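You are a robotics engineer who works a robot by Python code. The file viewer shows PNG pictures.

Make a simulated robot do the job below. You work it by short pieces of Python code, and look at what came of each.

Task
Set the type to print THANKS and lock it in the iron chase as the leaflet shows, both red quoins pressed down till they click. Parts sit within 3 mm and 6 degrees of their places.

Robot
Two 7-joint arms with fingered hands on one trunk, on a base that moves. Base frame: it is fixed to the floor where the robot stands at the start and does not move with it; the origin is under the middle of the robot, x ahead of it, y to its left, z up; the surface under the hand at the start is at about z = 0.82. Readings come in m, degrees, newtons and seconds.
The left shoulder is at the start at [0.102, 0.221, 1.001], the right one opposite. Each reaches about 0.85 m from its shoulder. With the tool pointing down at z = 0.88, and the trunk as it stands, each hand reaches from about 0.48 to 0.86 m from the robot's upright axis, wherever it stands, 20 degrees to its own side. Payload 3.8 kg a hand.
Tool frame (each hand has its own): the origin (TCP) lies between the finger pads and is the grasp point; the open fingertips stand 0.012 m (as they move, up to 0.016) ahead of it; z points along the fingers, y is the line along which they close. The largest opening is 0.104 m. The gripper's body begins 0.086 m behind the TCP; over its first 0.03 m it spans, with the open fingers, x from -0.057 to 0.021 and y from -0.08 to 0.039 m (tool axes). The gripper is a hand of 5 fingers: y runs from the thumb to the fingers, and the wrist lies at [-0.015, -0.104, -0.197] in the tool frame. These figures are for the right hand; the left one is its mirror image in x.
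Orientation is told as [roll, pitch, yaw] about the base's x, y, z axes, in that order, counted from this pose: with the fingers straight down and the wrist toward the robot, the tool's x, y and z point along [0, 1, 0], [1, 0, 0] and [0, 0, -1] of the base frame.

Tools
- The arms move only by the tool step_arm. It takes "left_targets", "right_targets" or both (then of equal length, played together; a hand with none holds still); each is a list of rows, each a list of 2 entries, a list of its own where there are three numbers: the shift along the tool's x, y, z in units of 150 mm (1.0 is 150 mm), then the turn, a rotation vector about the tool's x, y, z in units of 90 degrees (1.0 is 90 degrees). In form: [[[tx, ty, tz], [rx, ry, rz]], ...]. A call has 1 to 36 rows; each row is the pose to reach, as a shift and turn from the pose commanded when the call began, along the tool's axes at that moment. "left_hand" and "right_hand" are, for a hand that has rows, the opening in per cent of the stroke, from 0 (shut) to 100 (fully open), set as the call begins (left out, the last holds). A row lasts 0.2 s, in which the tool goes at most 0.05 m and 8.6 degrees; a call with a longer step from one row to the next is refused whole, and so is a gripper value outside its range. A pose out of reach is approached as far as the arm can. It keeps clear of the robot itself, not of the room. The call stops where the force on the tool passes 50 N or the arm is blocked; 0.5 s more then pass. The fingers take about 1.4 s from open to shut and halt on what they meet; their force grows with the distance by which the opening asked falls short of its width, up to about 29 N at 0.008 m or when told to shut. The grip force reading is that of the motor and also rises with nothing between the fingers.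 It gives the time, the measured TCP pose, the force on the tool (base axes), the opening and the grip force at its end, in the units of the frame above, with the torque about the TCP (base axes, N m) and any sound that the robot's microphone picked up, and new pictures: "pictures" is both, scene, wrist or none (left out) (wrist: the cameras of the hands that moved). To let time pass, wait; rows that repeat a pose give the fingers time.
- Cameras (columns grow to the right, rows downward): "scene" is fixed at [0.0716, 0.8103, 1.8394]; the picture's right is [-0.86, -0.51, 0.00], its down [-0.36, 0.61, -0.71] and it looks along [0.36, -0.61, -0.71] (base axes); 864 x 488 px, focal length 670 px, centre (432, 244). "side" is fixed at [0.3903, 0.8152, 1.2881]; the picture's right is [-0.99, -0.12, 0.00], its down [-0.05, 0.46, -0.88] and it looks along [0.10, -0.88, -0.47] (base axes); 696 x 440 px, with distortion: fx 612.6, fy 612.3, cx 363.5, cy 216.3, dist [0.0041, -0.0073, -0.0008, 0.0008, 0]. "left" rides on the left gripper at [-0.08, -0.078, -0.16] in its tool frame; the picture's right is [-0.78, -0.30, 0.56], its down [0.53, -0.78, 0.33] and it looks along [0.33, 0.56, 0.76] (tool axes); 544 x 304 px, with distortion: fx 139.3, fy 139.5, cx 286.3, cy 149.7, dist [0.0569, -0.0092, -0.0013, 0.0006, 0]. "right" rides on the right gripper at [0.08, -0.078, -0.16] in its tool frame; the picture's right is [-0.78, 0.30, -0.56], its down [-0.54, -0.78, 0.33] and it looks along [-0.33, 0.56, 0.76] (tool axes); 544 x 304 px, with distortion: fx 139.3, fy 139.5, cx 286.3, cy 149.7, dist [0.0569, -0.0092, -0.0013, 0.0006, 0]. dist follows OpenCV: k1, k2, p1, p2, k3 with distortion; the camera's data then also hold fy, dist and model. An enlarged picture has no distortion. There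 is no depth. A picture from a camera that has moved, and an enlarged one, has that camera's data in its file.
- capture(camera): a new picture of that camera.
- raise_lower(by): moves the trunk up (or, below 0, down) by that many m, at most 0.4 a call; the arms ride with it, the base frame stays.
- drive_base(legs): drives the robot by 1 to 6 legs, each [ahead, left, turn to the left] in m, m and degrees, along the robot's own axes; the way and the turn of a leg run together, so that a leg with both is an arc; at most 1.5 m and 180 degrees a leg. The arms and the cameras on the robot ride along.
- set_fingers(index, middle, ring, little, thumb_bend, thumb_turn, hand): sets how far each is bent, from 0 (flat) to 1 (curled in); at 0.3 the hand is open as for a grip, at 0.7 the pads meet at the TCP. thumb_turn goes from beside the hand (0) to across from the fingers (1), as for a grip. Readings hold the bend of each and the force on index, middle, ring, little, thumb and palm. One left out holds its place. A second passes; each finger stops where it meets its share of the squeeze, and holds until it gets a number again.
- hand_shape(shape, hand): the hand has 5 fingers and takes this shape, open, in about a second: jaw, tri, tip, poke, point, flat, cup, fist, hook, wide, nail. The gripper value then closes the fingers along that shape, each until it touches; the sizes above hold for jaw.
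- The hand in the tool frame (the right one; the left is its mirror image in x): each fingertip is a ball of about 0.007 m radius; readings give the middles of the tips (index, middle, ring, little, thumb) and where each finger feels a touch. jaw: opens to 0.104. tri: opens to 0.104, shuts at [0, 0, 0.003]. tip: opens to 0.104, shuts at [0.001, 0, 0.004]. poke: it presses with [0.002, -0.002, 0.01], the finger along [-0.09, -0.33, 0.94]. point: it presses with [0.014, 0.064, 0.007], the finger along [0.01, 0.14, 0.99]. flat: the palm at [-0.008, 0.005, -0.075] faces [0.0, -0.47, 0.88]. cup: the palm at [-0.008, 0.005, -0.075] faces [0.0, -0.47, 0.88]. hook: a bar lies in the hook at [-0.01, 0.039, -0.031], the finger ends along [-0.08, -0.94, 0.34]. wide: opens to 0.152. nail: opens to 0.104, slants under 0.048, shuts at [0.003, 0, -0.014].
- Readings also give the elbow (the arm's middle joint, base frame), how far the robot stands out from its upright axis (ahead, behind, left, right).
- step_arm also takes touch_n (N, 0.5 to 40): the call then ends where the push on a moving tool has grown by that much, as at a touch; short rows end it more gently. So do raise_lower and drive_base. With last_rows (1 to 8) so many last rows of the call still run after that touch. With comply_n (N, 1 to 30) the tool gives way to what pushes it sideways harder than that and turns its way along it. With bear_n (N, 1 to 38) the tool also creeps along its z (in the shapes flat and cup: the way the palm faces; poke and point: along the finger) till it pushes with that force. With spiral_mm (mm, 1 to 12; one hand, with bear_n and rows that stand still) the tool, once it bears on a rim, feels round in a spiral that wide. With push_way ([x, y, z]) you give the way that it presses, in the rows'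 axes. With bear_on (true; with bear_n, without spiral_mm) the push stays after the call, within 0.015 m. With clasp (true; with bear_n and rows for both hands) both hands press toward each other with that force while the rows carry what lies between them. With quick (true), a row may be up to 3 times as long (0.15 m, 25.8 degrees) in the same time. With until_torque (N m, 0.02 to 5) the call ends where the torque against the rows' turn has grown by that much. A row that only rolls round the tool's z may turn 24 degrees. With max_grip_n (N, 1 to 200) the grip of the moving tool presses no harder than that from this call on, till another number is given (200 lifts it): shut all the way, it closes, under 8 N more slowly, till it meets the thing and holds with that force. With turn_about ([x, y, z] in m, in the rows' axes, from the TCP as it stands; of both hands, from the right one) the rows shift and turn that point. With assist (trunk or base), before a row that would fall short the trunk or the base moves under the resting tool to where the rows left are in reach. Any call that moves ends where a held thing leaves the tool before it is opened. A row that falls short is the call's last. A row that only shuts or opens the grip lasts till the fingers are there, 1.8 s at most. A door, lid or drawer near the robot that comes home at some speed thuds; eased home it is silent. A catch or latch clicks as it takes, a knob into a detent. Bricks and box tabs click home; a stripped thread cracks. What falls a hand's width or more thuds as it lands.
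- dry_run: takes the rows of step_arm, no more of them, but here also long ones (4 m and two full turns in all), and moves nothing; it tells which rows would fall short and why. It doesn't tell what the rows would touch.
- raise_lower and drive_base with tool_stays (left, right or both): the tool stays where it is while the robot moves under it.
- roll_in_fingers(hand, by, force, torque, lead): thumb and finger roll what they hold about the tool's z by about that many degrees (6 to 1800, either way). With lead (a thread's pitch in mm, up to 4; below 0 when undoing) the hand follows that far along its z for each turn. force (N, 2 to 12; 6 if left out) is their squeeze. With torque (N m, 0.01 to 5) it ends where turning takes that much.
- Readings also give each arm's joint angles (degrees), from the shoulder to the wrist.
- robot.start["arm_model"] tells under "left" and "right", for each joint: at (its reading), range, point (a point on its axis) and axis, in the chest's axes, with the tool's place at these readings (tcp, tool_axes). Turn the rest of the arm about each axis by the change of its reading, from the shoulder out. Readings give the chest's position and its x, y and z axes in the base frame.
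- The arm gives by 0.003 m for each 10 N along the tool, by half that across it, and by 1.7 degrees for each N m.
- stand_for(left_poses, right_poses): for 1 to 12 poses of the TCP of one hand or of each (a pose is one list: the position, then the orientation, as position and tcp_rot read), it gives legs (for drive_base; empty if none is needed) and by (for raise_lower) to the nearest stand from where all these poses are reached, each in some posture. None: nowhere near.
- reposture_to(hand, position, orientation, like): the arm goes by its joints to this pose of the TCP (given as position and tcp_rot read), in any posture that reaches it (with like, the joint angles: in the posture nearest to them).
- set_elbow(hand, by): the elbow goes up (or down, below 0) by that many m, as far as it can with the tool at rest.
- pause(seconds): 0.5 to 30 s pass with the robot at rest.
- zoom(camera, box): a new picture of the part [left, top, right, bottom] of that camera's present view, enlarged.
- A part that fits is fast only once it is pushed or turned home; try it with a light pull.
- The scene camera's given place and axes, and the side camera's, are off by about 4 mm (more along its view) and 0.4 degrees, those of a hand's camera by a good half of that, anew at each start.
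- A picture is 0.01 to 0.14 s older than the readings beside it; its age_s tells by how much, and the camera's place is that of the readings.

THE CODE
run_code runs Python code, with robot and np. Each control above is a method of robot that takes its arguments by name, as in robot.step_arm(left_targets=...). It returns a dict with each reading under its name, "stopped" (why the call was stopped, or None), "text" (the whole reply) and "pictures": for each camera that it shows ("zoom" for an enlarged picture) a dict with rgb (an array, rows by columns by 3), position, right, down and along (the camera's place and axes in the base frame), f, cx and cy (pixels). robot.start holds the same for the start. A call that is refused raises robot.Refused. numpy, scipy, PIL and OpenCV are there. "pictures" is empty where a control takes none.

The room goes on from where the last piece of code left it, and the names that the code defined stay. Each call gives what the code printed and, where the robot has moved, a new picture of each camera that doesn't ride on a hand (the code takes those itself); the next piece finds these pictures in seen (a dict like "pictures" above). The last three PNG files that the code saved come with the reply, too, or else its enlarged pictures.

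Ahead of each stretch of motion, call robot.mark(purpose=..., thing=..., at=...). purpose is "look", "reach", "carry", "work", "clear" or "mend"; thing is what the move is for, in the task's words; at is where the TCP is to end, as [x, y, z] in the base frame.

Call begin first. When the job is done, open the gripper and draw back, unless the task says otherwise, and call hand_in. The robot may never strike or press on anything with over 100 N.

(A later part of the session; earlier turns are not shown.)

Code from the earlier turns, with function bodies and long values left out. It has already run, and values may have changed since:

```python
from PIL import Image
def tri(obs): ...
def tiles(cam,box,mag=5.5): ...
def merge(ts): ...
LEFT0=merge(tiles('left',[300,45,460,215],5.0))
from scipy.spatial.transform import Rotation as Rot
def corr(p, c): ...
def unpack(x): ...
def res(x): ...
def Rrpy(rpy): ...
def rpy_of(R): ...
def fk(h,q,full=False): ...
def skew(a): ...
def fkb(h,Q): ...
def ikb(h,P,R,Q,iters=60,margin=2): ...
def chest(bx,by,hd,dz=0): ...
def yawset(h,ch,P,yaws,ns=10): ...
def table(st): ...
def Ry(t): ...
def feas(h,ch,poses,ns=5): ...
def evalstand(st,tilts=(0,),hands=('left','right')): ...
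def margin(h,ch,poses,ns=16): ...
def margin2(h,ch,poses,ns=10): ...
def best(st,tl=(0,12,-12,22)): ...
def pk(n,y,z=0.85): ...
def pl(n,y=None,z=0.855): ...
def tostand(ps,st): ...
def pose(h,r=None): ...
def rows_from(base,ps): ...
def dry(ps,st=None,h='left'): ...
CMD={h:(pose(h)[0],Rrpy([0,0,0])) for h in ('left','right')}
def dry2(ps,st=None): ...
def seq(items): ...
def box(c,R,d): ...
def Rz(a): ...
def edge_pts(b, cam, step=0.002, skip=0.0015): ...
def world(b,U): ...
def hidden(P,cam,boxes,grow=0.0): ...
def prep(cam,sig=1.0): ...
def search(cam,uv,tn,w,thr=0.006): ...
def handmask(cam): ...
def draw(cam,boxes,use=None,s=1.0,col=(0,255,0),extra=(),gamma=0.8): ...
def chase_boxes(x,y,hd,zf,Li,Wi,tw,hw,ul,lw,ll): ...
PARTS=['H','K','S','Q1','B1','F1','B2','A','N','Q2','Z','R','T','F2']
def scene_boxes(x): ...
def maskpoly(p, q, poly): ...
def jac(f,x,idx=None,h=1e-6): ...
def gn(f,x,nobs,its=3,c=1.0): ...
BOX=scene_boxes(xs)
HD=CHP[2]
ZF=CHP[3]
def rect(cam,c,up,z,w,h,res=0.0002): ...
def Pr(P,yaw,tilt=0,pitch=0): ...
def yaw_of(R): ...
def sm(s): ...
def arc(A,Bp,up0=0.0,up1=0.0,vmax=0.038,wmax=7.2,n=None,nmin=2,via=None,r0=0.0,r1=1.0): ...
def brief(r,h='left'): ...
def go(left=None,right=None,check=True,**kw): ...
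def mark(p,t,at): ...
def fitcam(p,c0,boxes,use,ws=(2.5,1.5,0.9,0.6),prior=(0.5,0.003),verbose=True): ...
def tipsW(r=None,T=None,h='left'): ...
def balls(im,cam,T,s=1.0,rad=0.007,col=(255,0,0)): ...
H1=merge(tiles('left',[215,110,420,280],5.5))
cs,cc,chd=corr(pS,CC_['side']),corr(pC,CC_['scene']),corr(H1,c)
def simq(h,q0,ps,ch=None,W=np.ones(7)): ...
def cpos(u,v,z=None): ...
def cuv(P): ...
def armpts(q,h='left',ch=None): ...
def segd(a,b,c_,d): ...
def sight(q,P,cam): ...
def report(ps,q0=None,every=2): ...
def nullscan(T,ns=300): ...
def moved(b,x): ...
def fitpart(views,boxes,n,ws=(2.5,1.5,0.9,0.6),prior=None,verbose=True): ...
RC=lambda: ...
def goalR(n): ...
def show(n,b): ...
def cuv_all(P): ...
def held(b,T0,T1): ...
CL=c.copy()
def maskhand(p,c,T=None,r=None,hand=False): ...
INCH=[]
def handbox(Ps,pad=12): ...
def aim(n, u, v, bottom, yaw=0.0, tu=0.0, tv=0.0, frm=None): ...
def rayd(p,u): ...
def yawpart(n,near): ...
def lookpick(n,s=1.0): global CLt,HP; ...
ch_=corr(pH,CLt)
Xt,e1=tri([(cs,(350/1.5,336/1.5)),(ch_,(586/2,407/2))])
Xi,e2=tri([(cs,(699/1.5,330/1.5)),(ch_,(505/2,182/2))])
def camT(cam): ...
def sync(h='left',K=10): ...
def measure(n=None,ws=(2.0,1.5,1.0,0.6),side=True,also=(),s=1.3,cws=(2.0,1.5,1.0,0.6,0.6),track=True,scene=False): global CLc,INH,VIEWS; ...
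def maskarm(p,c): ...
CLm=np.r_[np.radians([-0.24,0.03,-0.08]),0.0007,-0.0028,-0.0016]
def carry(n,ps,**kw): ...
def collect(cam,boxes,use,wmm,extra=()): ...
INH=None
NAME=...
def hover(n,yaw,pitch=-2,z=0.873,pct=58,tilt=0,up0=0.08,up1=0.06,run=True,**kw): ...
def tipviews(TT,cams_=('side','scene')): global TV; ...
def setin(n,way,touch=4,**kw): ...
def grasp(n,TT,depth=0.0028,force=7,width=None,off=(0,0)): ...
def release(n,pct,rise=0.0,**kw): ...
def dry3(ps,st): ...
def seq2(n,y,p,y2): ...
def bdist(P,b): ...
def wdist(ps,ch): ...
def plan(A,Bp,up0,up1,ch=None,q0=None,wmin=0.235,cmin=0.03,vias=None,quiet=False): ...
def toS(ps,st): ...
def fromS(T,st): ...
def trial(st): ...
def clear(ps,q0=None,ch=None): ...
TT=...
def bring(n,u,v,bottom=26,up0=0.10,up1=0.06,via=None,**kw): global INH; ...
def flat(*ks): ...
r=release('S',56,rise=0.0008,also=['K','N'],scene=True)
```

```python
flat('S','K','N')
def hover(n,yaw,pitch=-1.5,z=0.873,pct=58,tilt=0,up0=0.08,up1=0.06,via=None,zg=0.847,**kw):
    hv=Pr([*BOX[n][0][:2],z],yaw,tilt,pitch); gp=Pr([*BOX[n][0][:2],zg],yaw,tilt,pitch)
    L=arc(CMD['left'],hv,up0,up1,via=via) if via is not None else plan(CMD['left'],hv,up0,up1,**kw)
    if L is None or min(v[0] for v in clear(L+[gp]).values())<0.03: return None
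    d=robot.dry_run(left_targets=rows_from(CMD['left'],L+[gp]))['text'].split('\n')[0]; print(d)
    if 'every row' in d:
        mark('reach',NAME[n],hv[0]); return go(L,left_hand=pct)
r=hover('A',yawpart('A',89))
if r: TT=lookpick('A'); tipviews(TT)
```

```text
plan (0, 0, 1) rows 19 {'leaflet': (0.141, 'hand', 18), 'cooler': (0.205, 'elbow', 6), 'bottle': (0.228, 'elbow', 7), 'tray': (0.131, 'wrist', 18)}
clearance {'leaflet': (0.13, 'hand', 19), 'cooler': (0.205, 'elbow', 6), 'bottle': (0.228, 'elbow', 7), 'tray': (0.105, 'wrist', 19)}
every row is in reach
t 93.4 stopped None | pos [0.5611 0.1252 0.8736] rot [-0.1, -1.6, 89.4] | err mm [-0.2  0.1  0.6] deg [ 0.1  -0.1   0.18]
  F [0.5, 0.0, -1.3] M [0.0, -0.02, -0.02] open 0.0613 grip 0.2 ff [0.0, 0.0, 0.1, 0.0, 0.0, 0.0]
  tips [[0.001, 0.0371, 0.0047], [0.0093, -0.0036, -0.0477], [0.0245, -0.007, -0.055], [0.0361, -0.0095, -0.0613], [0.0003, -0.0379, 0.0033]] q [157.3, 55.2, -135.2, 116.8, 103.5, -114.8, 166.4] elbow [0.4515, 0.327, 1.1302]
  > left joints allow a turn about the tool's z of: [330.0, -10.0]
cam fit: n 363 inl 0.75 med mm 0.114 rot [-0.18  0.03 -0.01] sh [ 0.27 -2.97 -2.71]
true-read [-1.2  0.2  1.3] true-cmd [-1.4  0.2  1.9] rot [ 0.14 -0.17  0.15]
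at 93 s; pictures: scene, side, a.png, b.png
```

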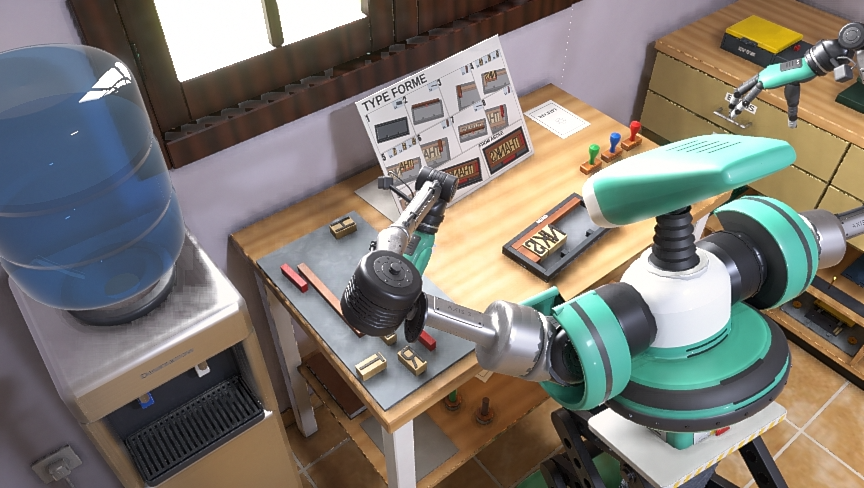

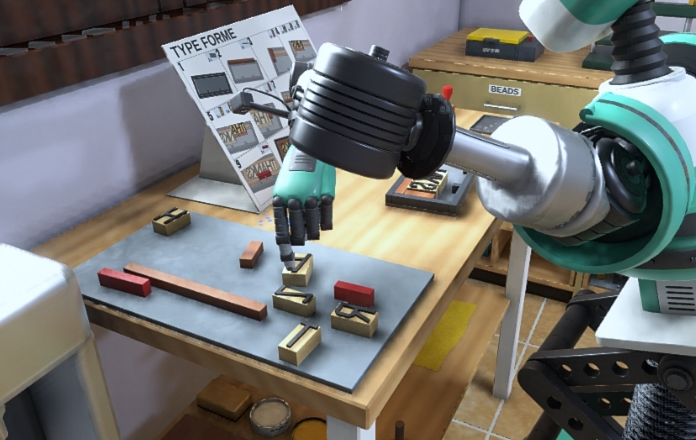

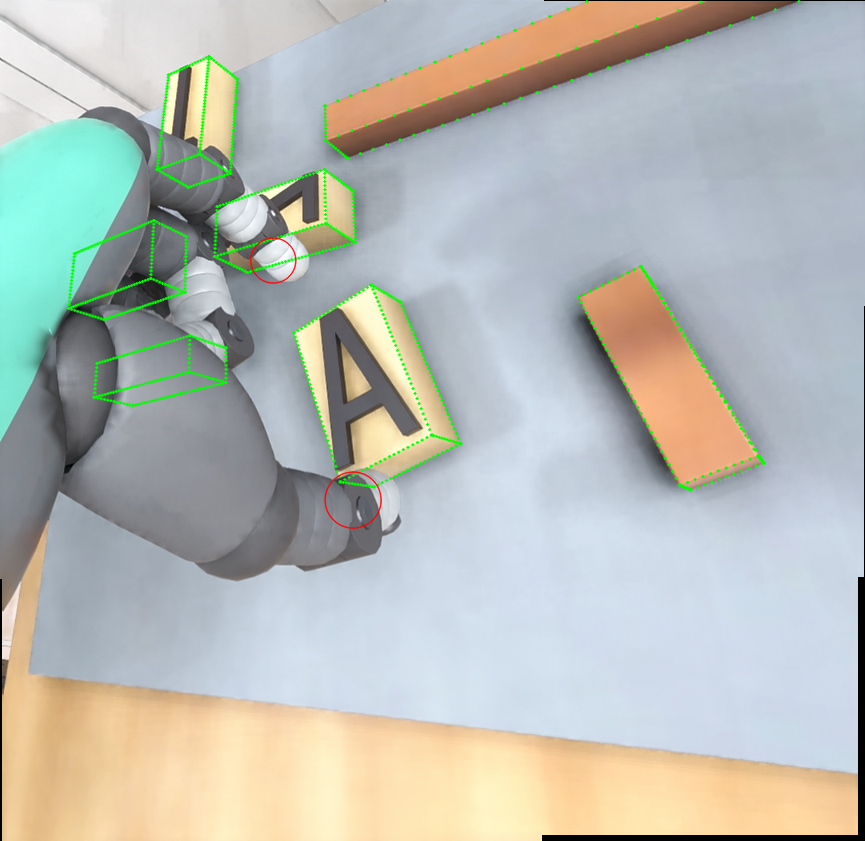

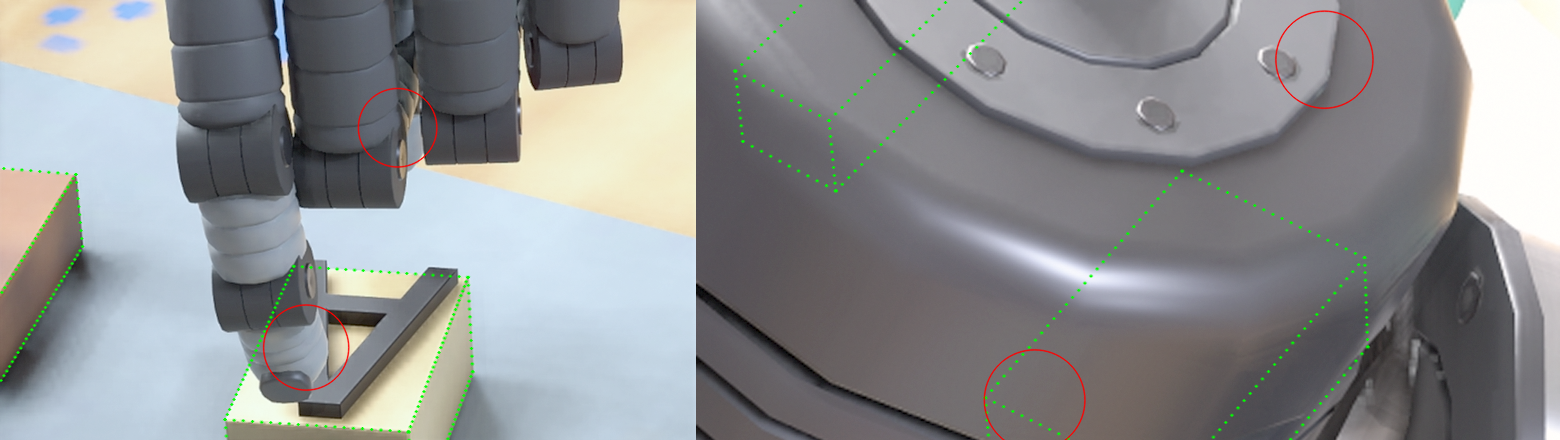

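```python
def mount(p,P,R): A=np.array([p['right'],p['down'],p['along']]).T; return R.T@(p['position']-P),R.T@A
print(mount(LEFT0,*pose('left',robot.start))[0]); print(mount(H1,np.array([0.5516,0.0508,0.8723]),Rrpy([0.3,0,-109.9]))[0]); print(mount(HP,*pose('left'))[0])
r_=robot.capture(camera='left'); print([k for k in r_.keys()][:8])
Mp,MR=mount(LEFT0,*pose('left',robot.start)); U_,_,Vt=np.linalg.svd(MR); MR=U_@Vt; print(MR.T)
# tips in the camera's frame, from the F2 and first triangulations
cF=ch_; A_=np.array([cF['right'],cF['down'],cF['along']]); print('F2 tips in cam',A_@(Xi-cF['position']),A_@(Xt-cF['position']))
MRc=MR@Rot.from_rotvec(CLm[:3]).as_matrix()
for nm,Mc in (('CL',np.array([-0.08,-0.078,-0.16])+MR@CL[3:]),('CLm',np.array([-0.08,-0.078,-0.16])+MR@CLm[3:])):
    print(nm,Mc,'index',Mc+MRc@(A_@(Xi-cF['position'])),'thumb',Mc+MRc@(A_@(Xt-cF['position'])))
    A1=np.array([chd['right'],chd['down'],chd['along']])
    for P in ([0.5525,0.028,0.8675],[0.5374,0.0324,0.8669],[0.5601,0.0735,0.8692]): print('    tri',Mc+MRc@(A1@(np.array(P)-chd['position'])))
```

```text
[-0.0823 -0.078  -0.1592]
[-0.0785 -0.0776 -0.1597]
[-0.0824 -0.0784 -0.1578]
['stopped', 'text', 'taken', 'pictures']
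[[-0.7773 -0.294   0.5562]
 [ 0.5322 -0.7787  0.3322]
 [ 0.3354  0.5542  0.7618]]
F2 tips in cam [-0.0011  0.0236  0.2077] [0.0112 0.0547 0.1847]
CL [-0.0831 -0.0775 -0.1613] index [0.0002 0.0188 0.0045] thumb [-0.0006 -0.0217  0.004 ]
    tri [0.0076 0.0206 0.0044]
    tri [-0.0081  0.0216  0.0049]
    tri [-0.0009 -0.0248  0.0027]
CLm [-0.0826 -0.0769 -0.1618] index [0.0008 0.0194 0.004 ] thumb [-0.0001 -0.0212  0.0035]
    tri [0.0082 0.0211 0.0039]
    tri [-0.0075  0.0222  0.0045]
    tri [-0.0003 -0.0242  0.0022]
at 93 s; pictures: none, as the robot has not moved
```

```python
MC=np.array([-0.08,-0.078,-0.16])+MR@CLm[3:]
def toolof(cam): Pc,A=camT(cam); R=A@MRc.T; return Pc-R@MC,R
def lookpick(n,s=1.0):
    global HP,CLt
    HP=merge(tiles('left',[225,105,400,275],5.0)); prep(HP); maskhand(HP,CLm,hand=True)
    bs={k:BOX[k] for k in PARTS if k not in INCH}
    CLt=fitcam(HP,CLm,bs,list(bs),ws=(3.5,2.5,1.5,1.0,0.6)); cam=corr(HP,CLt); Pt,Rt=toolof(cam)
    print('true-read',((Pt-pose('left')[0])*1000).round(1),'true-cmd',((Pt-CMD['left'][0])*1000).round(1),'rot',np.degrees(Rot.from_matrix(Rt@CMD['left'][1].T).as_rotvec()).round(2))
    im=draw(cam,bs); balls(im,cam,tipsW(T=(Pt,Rt))[[0,4]]); Image.fromarray(im).save('a.png')
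    return Pt,Rt
def grasp(n,TT,depth=0.0030,force=7,width=None,off=(0,0),tips=((0.0005,0.0041),(-0.0001,0.0033))):
    P,R=TT; b=BOX[n]; w=width or b[2][0]
    ti=P+R@[tips[0][0],w/2+0.0055,tips[0][1]]; th=P+R@[tips[1][0],-w/2-0.0066,tips[1][1]]; mid=(ti+th)/2
    d=np.r_[b[0][:2]+off-mid[:2],b[0][2]+b[2][2]/2-depth-max(ti[2],th[2])]; print('descent',(d*1000).round(1))
    g=(CMD['left'][0]+d,CMD['left'][1])
    mark('reach',NAME[n],g[0]); r=go(arc(CMD['left'],g,n=4))
    if r is None or r['stopped']: return None
    r=go([g],left_hand=0,max_grip_n=force)
    return r if abs(r['left_opening']-w+0.004)<0.0055 else None
TT=lookpick('A'); tipviews(TT,('side',))
```

```text
cam fit: n 361 inl 0.73 med mm 0.116 rot [-0.18  0.06 -0.02] sh [ 0.15 -2.98 -2.7 ]
true-read [ 2.5 -0.3 -0.8] true-cmd [ 2.3 -0.2 -0.2] rot [ 0.13  0.01 -0.04]
at 93 s; pictures: a.png, b.png
```

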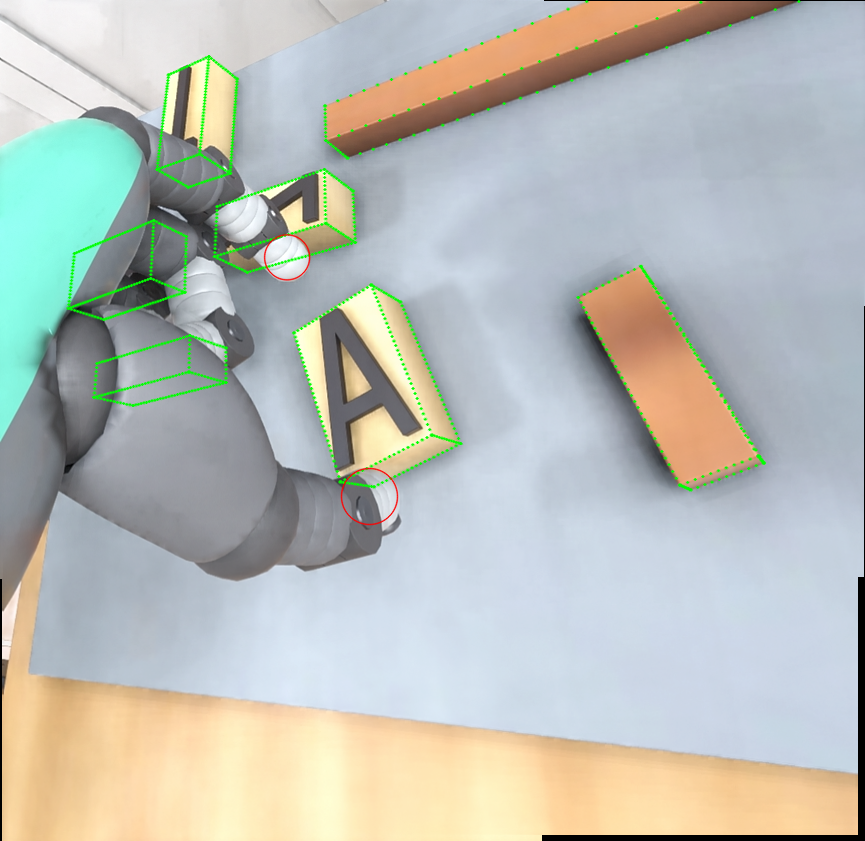

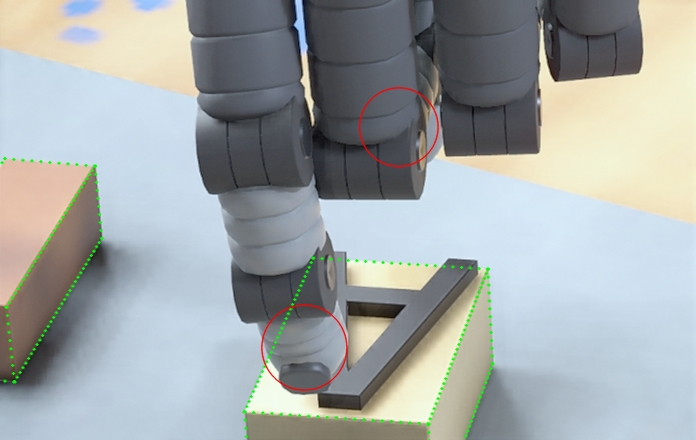

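```python
r=grasp('A',TT)
if r:
    r=bring('A',13.5,4.5,26)
    if r: measure('A',ws=(4,3,2,1.2,0.7),cws=(3,2,1.5,1,0.6),also=['N'],scene=True)
```

```text
descent [ -2.1   0.7 -24.7]
t 94.5 stopped None | pos [0.5588 0.1258 0.849 ] rot [-0.1, -1.7, 89.4] | err mm [-0.3  0.   0.7] deg [ 0.2  -0.1   0.18]
  F [0.5, -1.0, 0.5] M [-0.02, 0.0, -0.02] open 0.0613 grip 0.1 ff [0.0, 0.1, 0.1, 0.1, 0.1, 0.0]
  tips [[0.001, 0.0371, 0.0047], [0.0093, -0.0036, -0.0477], [0.0245, -0.007, -0.055], [0.0361, -0.0095, -0.0613], [0.0003, -0.0379, 0.0033]] q [154.7, 55.7, -136.0, 118.3, 101.7, -112.4, 168.2] elbow [0.4559, 0.3219, 1.1191]
  > left joints allow a turn about the tool's z of: [80.0, -10.0]
t 95.6 stopped None | pos [0.559  0.1258 0.8495] rot [-0.1, -1.6, 89.4] | err mm [-0.1  0.   1.2] deg [ 0.1  -0.1   0.18]
  F [-0.7, -0.3, -0.2] M [0.02, 0.0, 0.03] open 0.0461 grip 6.7 ff [4.9, 0.1, 0.0, 0.0, 4.9, 0.1]
  tips [[-0.0003, 0.0279, 0.004], [0.0088, -0.0029, -0.0492], [0.0252, -0.0069, -0.0572], [0.0361, -0.0079, -0.0629], [0.0, -0.0334, 0.0037]] q [154.7, 55.7, -136.0, 118.2, 101.7, -112.4, 168.2] elbow [0.454, 0.326, 1.1233]
  > left_touch: [[-0.0001, 0.023, 0.0043], -, -, -, [0.0001, -0.0278, 0.0029]]
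  > left joints allow a turn about the tool's z of: [80.0, -10.0]
no plan 18 {'leaflet': (0.023, 'wrist', 18), 'cooler': (0.203, 'elbow', 0), 'bottle': (0.226, 'elbow', 0), 'tray': (0.106, 'elbow', 18)}
at 96 s; pictures: scene, side
```

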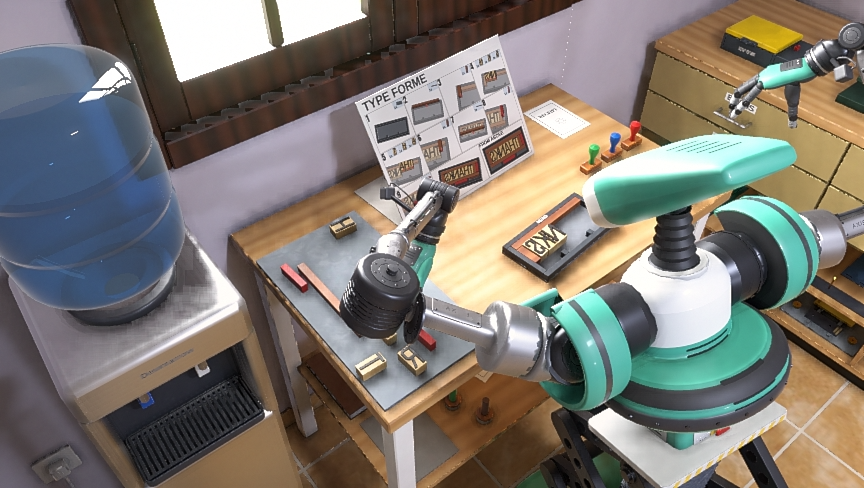

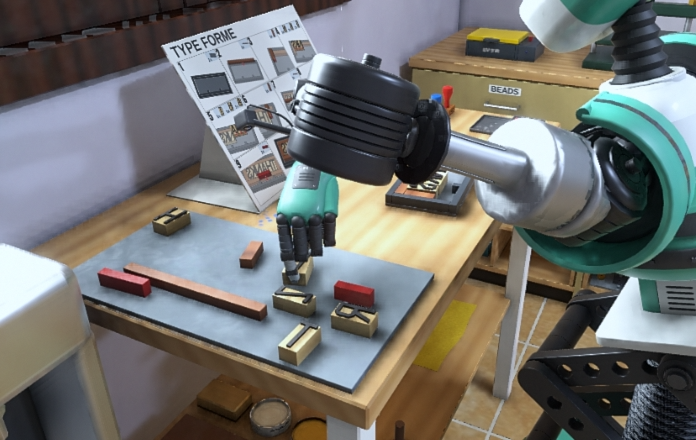

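```python
for k,up in (('A',89.2),('H',-113.8),('T',-111.8),('F1',-93.2),('B1',-19.9),('Q1',-16.0),('Q2',-16.7)):
    b=BOX[k]; BOX[k]=box(b[0],Rz(yawpart(k,up)),b[2]); print(k,yawpart(k,up))
def aim(n,u,v,bottom,yaw=0.0,tu=0.0,tv=0.0,frm=None):
    b=BOX[n]; G=Rot.from_rotvec(RC()@np.radians([tu,tv,yaw])).as_matrix()@goalR(n)
    D=G@b[1].T; c_=cpos(u,v,ZF+bottom/1000+b[2][2]/2); P,R=frm or CMD['left']
    return (c_+D@(P-b[0]),D@R)
t=aim('A',13.5,4.5,26); print(t[0],rpy_of(t[1]))
if abs(rpy_of(t[1])[2]-HD)<3:
    r=bring('A',13.5,4.5,26)
    if r: measure('A',ws=(4,3,2,1.2,0.7),cws=(3,2,1.5,1,0.6),also=['N'],scene=True)
```

```text
A 89.21806875959169
H -113.94038094584806
T -111.79642198349195
F1 -93.15508316940223
B1 -19.901287883777197
Q1 -16.01659680236891
Q2 -16.690692391195693
[ 0.3744 -0.2304  0.8743] [ -0.     -1.5   -14.283]
plan (0, 0, 1) rows 19 {'leaflet': (0.135, 'hand', 0), 'cooler': (0.203, 'elbow', 0), 'bottle': (0.226, 'elbow', 0), 'tray': (0.113, 'wrist', 0)}
t 99.9 stopped None | pos [ 0.3763 -0.2306  0.8737] rot [-0.1, -1.4, -14.2] | err mm [ 1.9 -0.2 -0.6] deg [-0.07  0.12  0.08]
  F [-0.6, -0.4, -0.7] M [-0.04, -0.02, -0.02] open 0.0442 grip 6.6 ff [6.9, 0.0, 0.0, 0.0, 6.9, 0.1]
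  tips [[-0.0003, 0.0279, 0.004], [0.0087, -0.0025, -0.0591], [0.0254, -0.005, -0.0647], [0.0373, -0.0063, -0.0713], [0.0, -0.0334, 0.0037]] q [145.9, 6.2, -105.9, 113.1, 86.3, -84.4, 119.4] elbow [0.4271, 0.082, 1.1787]
  > left_touch: [[0.0006, 0.022, 0.0043], -, -, -, [-0.0007, -0.0275, 0.0035]]
  > left joints allow a turn about the tool's z of: [260.0, -80.0]
cam inliers 261 rot [-0.26 -0.15 -0.01] sh [ 2.16 -3.55 -0.74]
A fit n [77, 74, 72] inl 0.81 med 0.111 sd [0.34 0.27 0.19 0.08 0.08 0.09]
A u 14.47 v 5.26 bottom 24.45 | turn about u,v,z [-0.58  0.09 -0.11] | base u -1.43..30.34 v -20.07..30.39 z 24.2..24.7
N fit n [36, 38] inl 0.78 med 0.078 sd [0.11 0.11 0.49 0.1  0.44 0.26]
N u -21.73 v 7.60 bottom -0.14 | turn about u,v,z [-0.01  0.    0.14] | base u -38.71..-4.75 v -17.64..32.84 z -0.1..-0.1
at 100 s; pictures: scene, side, a.png, b.png, c.png
```

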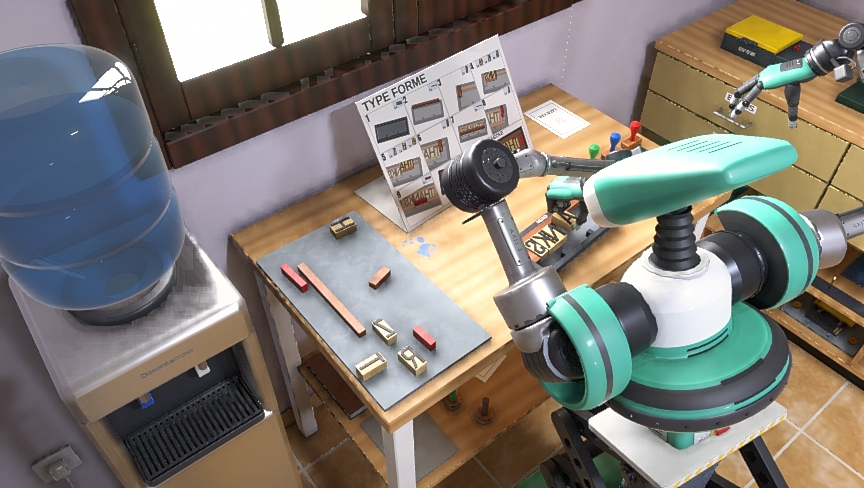

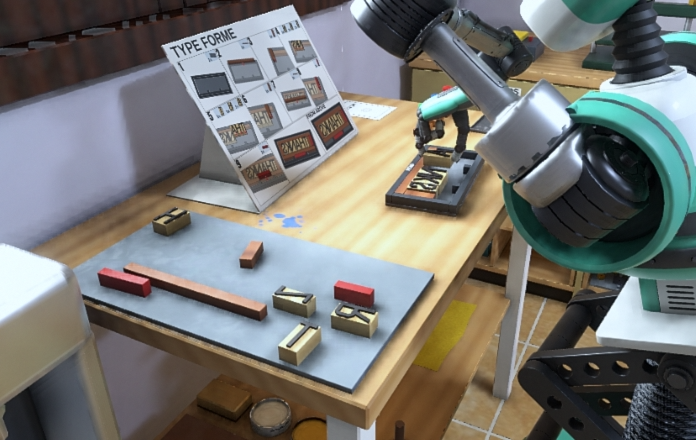

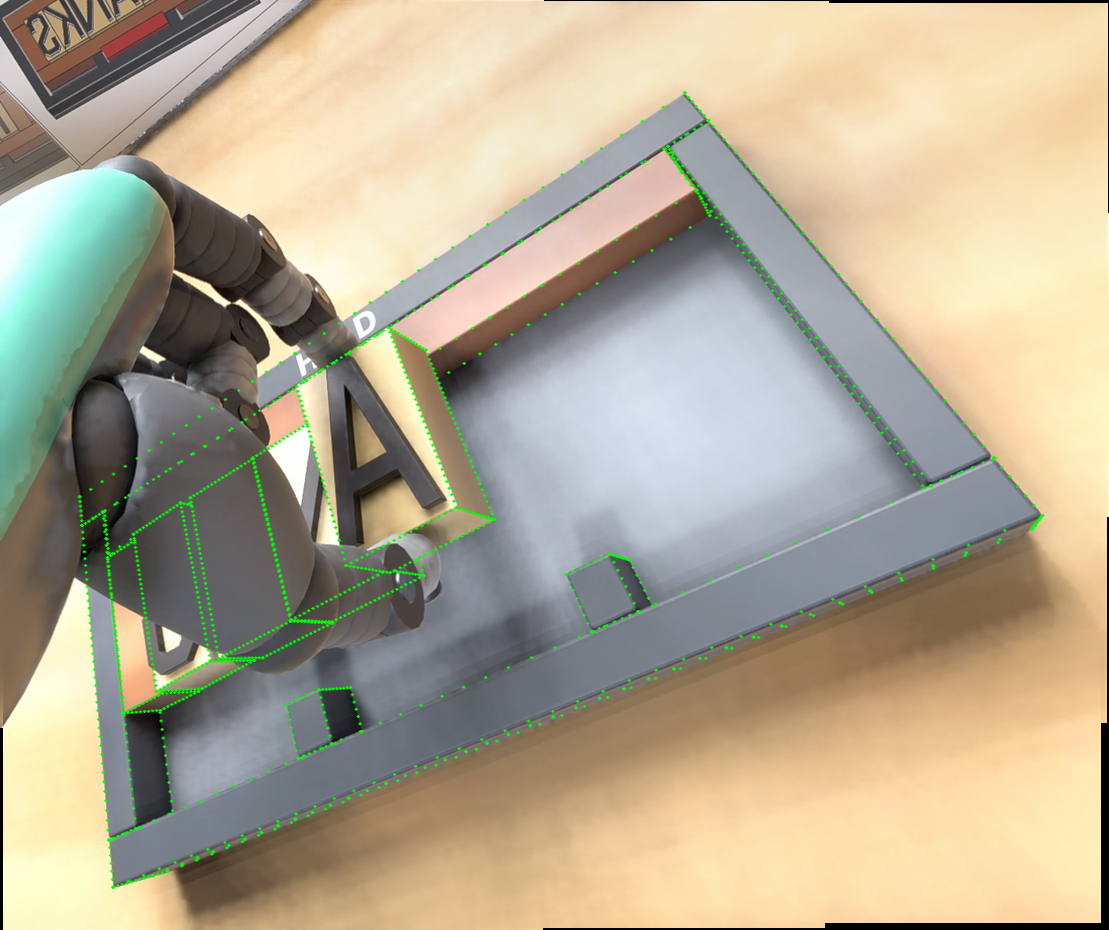

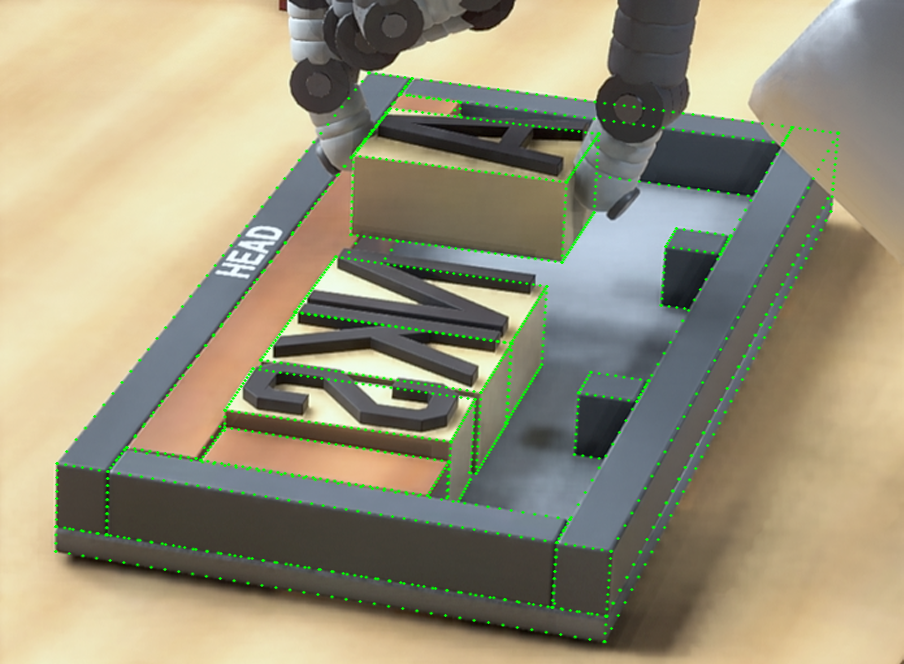

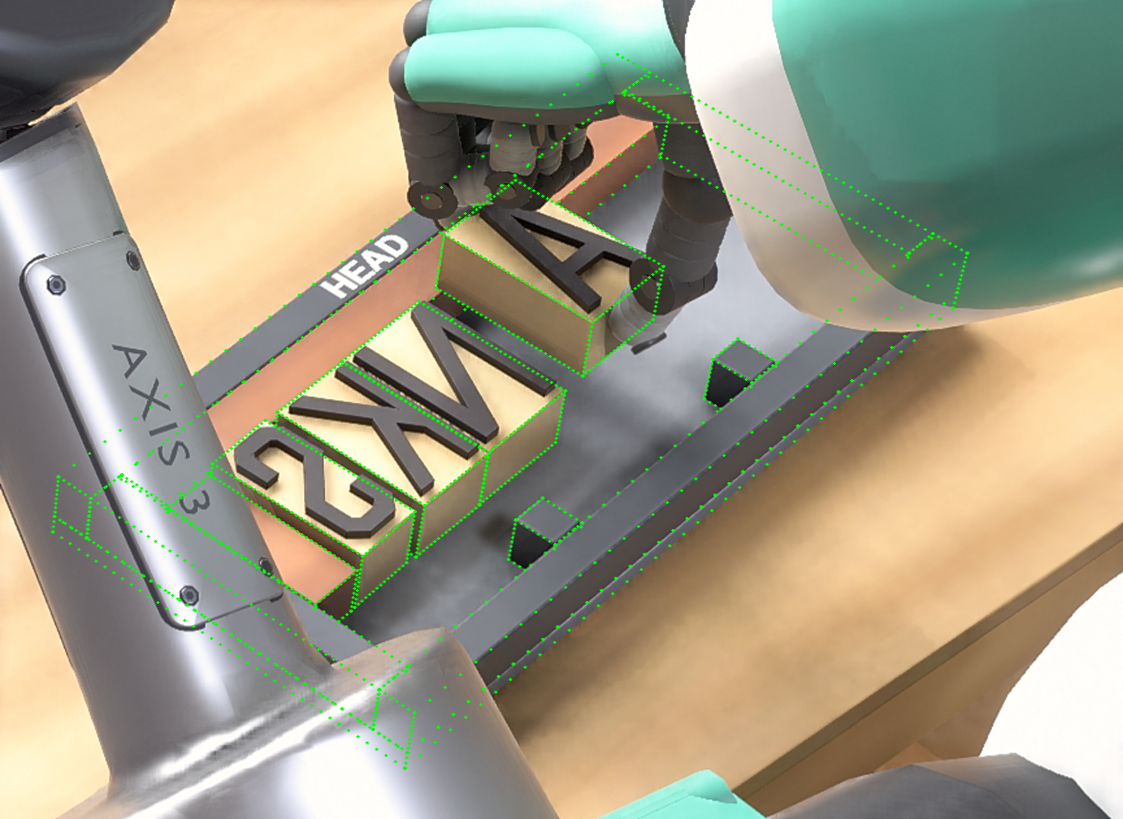

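```python
flat('N')
ps=[aim('A',*w) for w in [(13.8,5.8,21),(13.0,6.3,14.5),(12.0,6.5,9.6),(9.5,6.6,8.8),(7.0,6.7,8.6),(5.8,7.0,8.4),(5.8,8.0,8.0)]]
mark('carry',NAME['A'],ps[-1][0]); r=carry('A',ps,touch_n=4)
for k,u in (('N',-26.4),('K',-57.1),('S',-82.6)): b=BOX[k]; BOX[k]=box(cpos(u,cuv(b[0])[1],b[0][2]),Rz(HD),b[2])
measure('A',also=['N','K','S'],scene=True)
```

```text
t 101.7 stopped None | pos [ 0.3795 -0.2242  0.8572] rot [-0.1, -2.4, -14.2] | err mm [ 0.4 -1.6 -0.6] deg [-0.09 -0.31 -0.03]
  F [-0.8, 1.9, -0.8] M [0.03, 0.0, -0.01] open 0.0442 grip 7.4 ff [6.7, 0.0, 0.0, 0.1, 6.8, 0.0]
  tips [[-0.0003, 0.0279, 0.004], [0.0087, -0.0025, -0.0591], [0.0254, -0.005, -0.0647], [0.0373, -0.0063, -0.0713], [0.0, -0.0334, 0.0037]] q [146.2, 6.4, -108.1, 115.6, 84.6, -83.0, 121.8] elbow [0.4322, 0.0791, 1.1768]
  > left_touch: [[0.0, 0.023, 0.0037], -, -, -, [-0.0005, -0.0285, 0.0026]]
  > left joints allow a turn about the tool's z of: [260.0, -80.0]
cam inliers 255 rot [-0.19 -0.1   0.05] sh [ 0.44 -2.47 -2.67]
A u 6.47 v 7.26 bottom 8.36 | turn about u,v,z [ 0.14  0.08 -0.1 ] | base u -9.42..22.34 v -17.95..32.51 z 8.3..8.4
A fit n [79, 43, 43] inl 0.87 med 0.054 sd [0.37 0.32 0.2  0.11 0.09 0.13]
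A u 6.44 v 7.43 bottom 8.12 | turn about u,v,z [ 0.32  0.36 -0.05] | base u -9.48..22.23 v -17.73..32.70 z 7.9..8.4
N fit n [1, 30, 29] inl 0.83 med 0.089 sd [0.11 0.11 0.55 0.14 0.56 0.28]
N u -26.43 v 7.65 bottom -0.09 | turn about u,v,z [-0.01  0.   -0.3 ] | base u -43.48..-9.38 v -17.65..32.93 z -0.1..-0.1
K fit n [3, 13, 15] inl 0.87 med 0.095 sd [0.11 0.11 1.2  0.75 2.91 0.3 ]
K u -57.10 v 7.21 bottom -0.10 | turn about u,v,z [-0.01 -0.    0.1 ] | base u -71.04..-43.16 v -18.02..32.43 z -0.1..-0.1
S fit n [15, 37] inl 0.94 med 0.056 sd [0.11 0.11 0.75 0.13 0.41 0.19]
S u -83.00 v 7.49 bottom -0.04 | turn about u,v,z [-0.01  0.    0.01] | base u -94.45..-71.54 v -17.72..32.69 z -0.0..-0.0
at 102 s; pictures: scene, side, a.png, b.png, c.png
```

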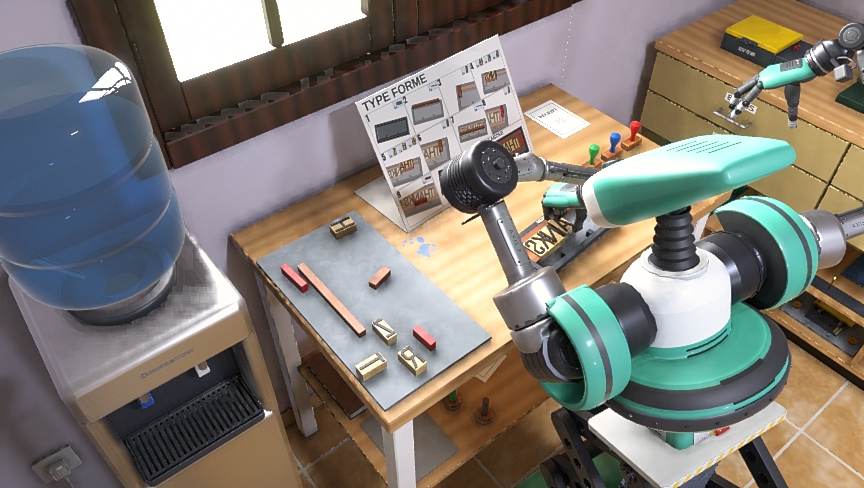

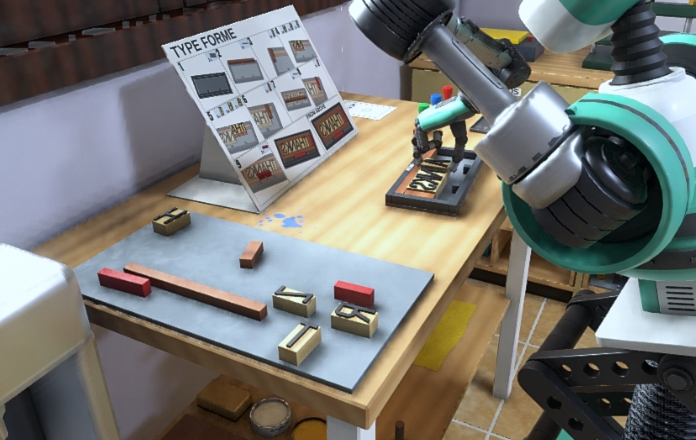

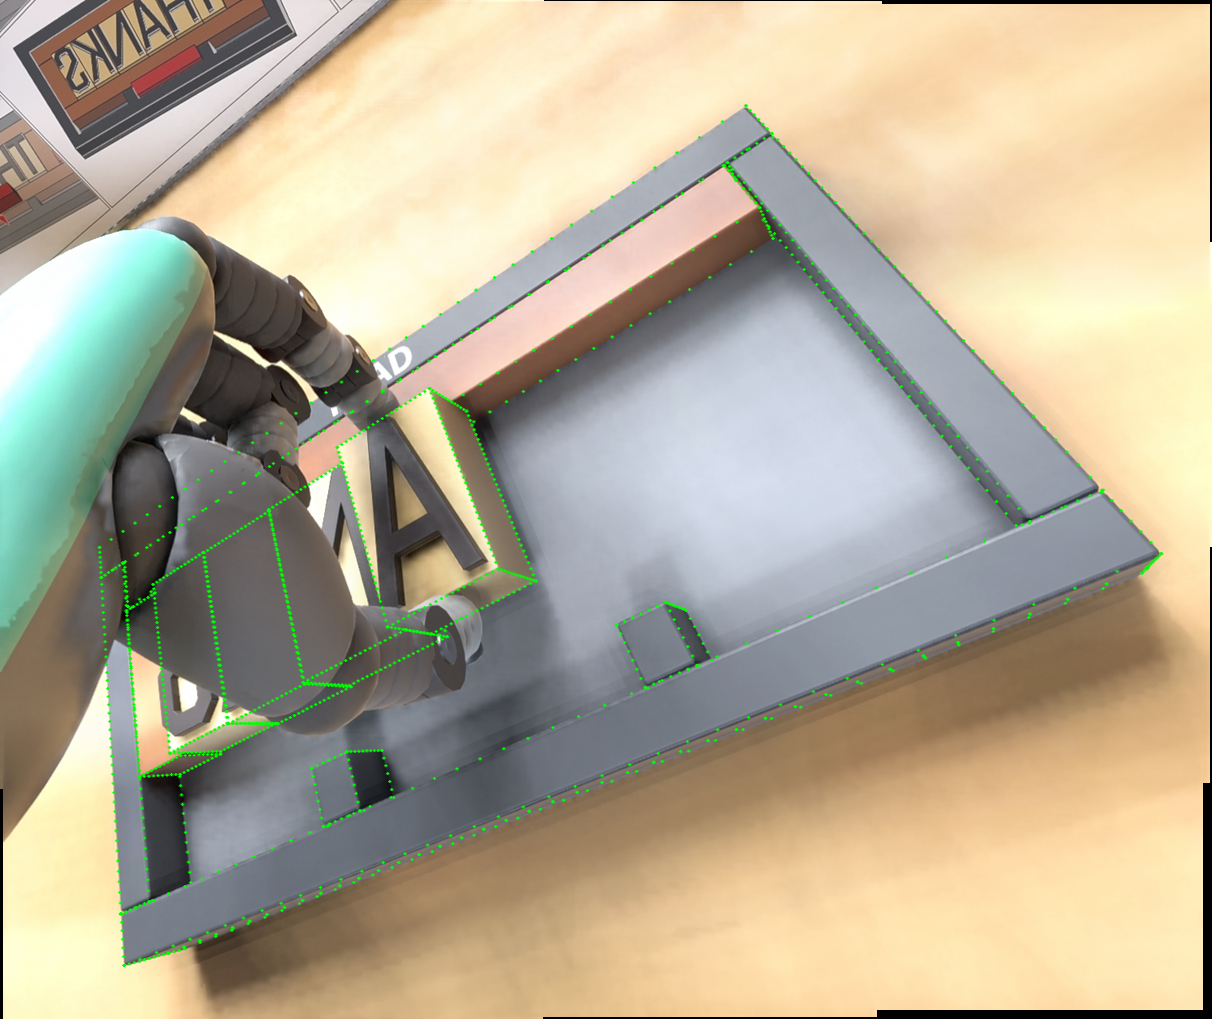

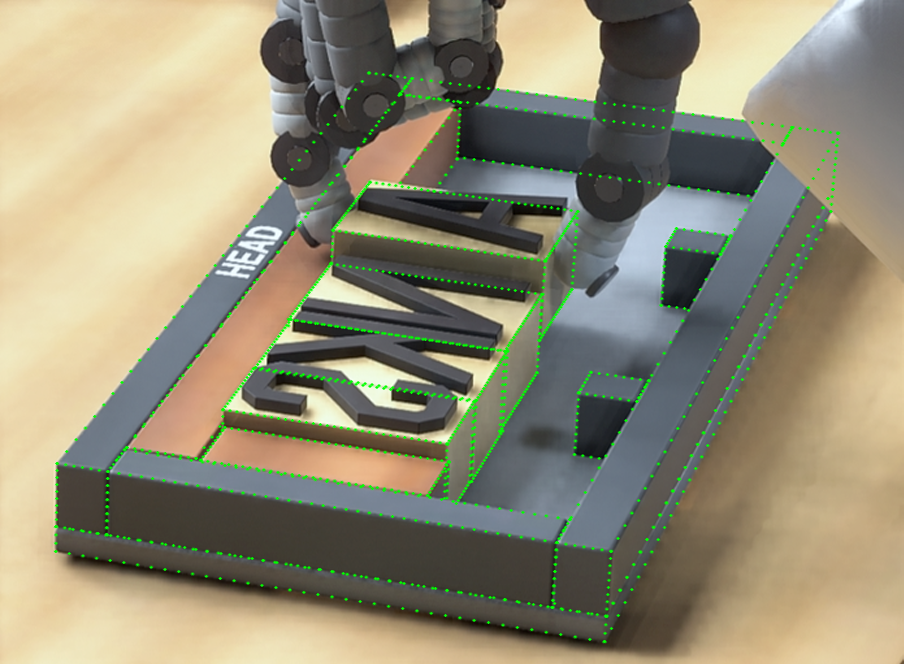

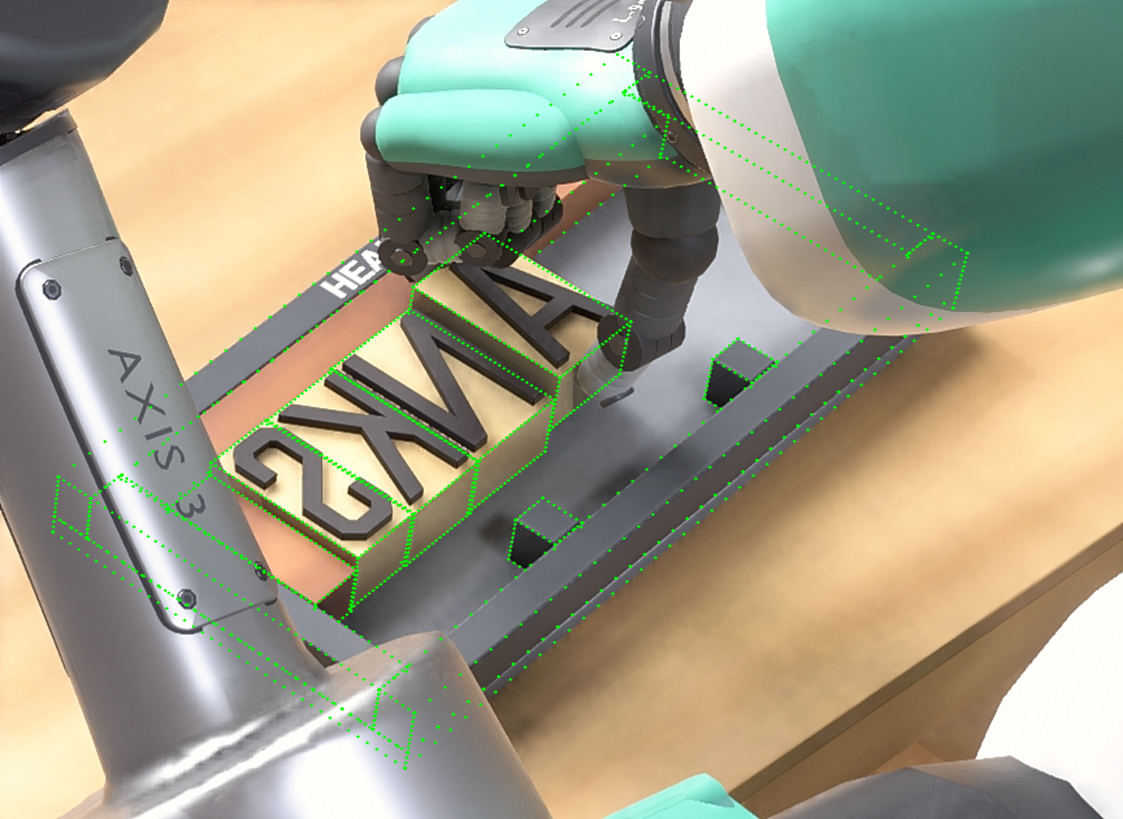

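```python
flat('N','K','S')
r=release('A',56,scene=True)
```

```text
t 103.2 stopped None | pos [ 0.3794 -0.224   0.8572] rot [-0.1, -2.3, -14.2] | err mm [ 0.3 -1.4 -0.6] deg [-0.06 -0.21 -0.03]
  F [0.3, 0.0, -0.5] M [-0.03, 0.02, -0.01] open 0.0604 grip 0.0 ff [0.1, 0.0, 0.1, 0.0, 0.0, 0.0]
  tips [[0.0008, 0.0362, 0.0044], [0.009, -0.0041, -0.0473], [0.0248, -0.0069, -0.0562], [0.0359, -0.0094, -0.0616], [-0.0004, -0.0382, 0.0031]] q [146.2, 6.4, -108.1, 115.6, 84.7, -82.9, 121.8] elbow [0.4322, 0.0791, 1.1768]
  > left joints allow a turn about the tool's z of: [260.0, -80.0]
cam inliers 261 rot [-0.19 -0.08  0.05] sh [ 0.35 -2.44 -2.7 ]
A fit n [85, 26, 20] inl 0.79 med 0.091 sd [0.11 0.11 0.24 0.12 0.09 0.2 ]
A u 7.18 v 6.98 bottom -0.07 | turn about u,v,z [-0.02  0.03 -0.72] | base u -8.98..23.33 v -18.42..32.38 z -0.1..-0.0
at 103 s; pictures: scene, side, a.png, b.png, c.png
```

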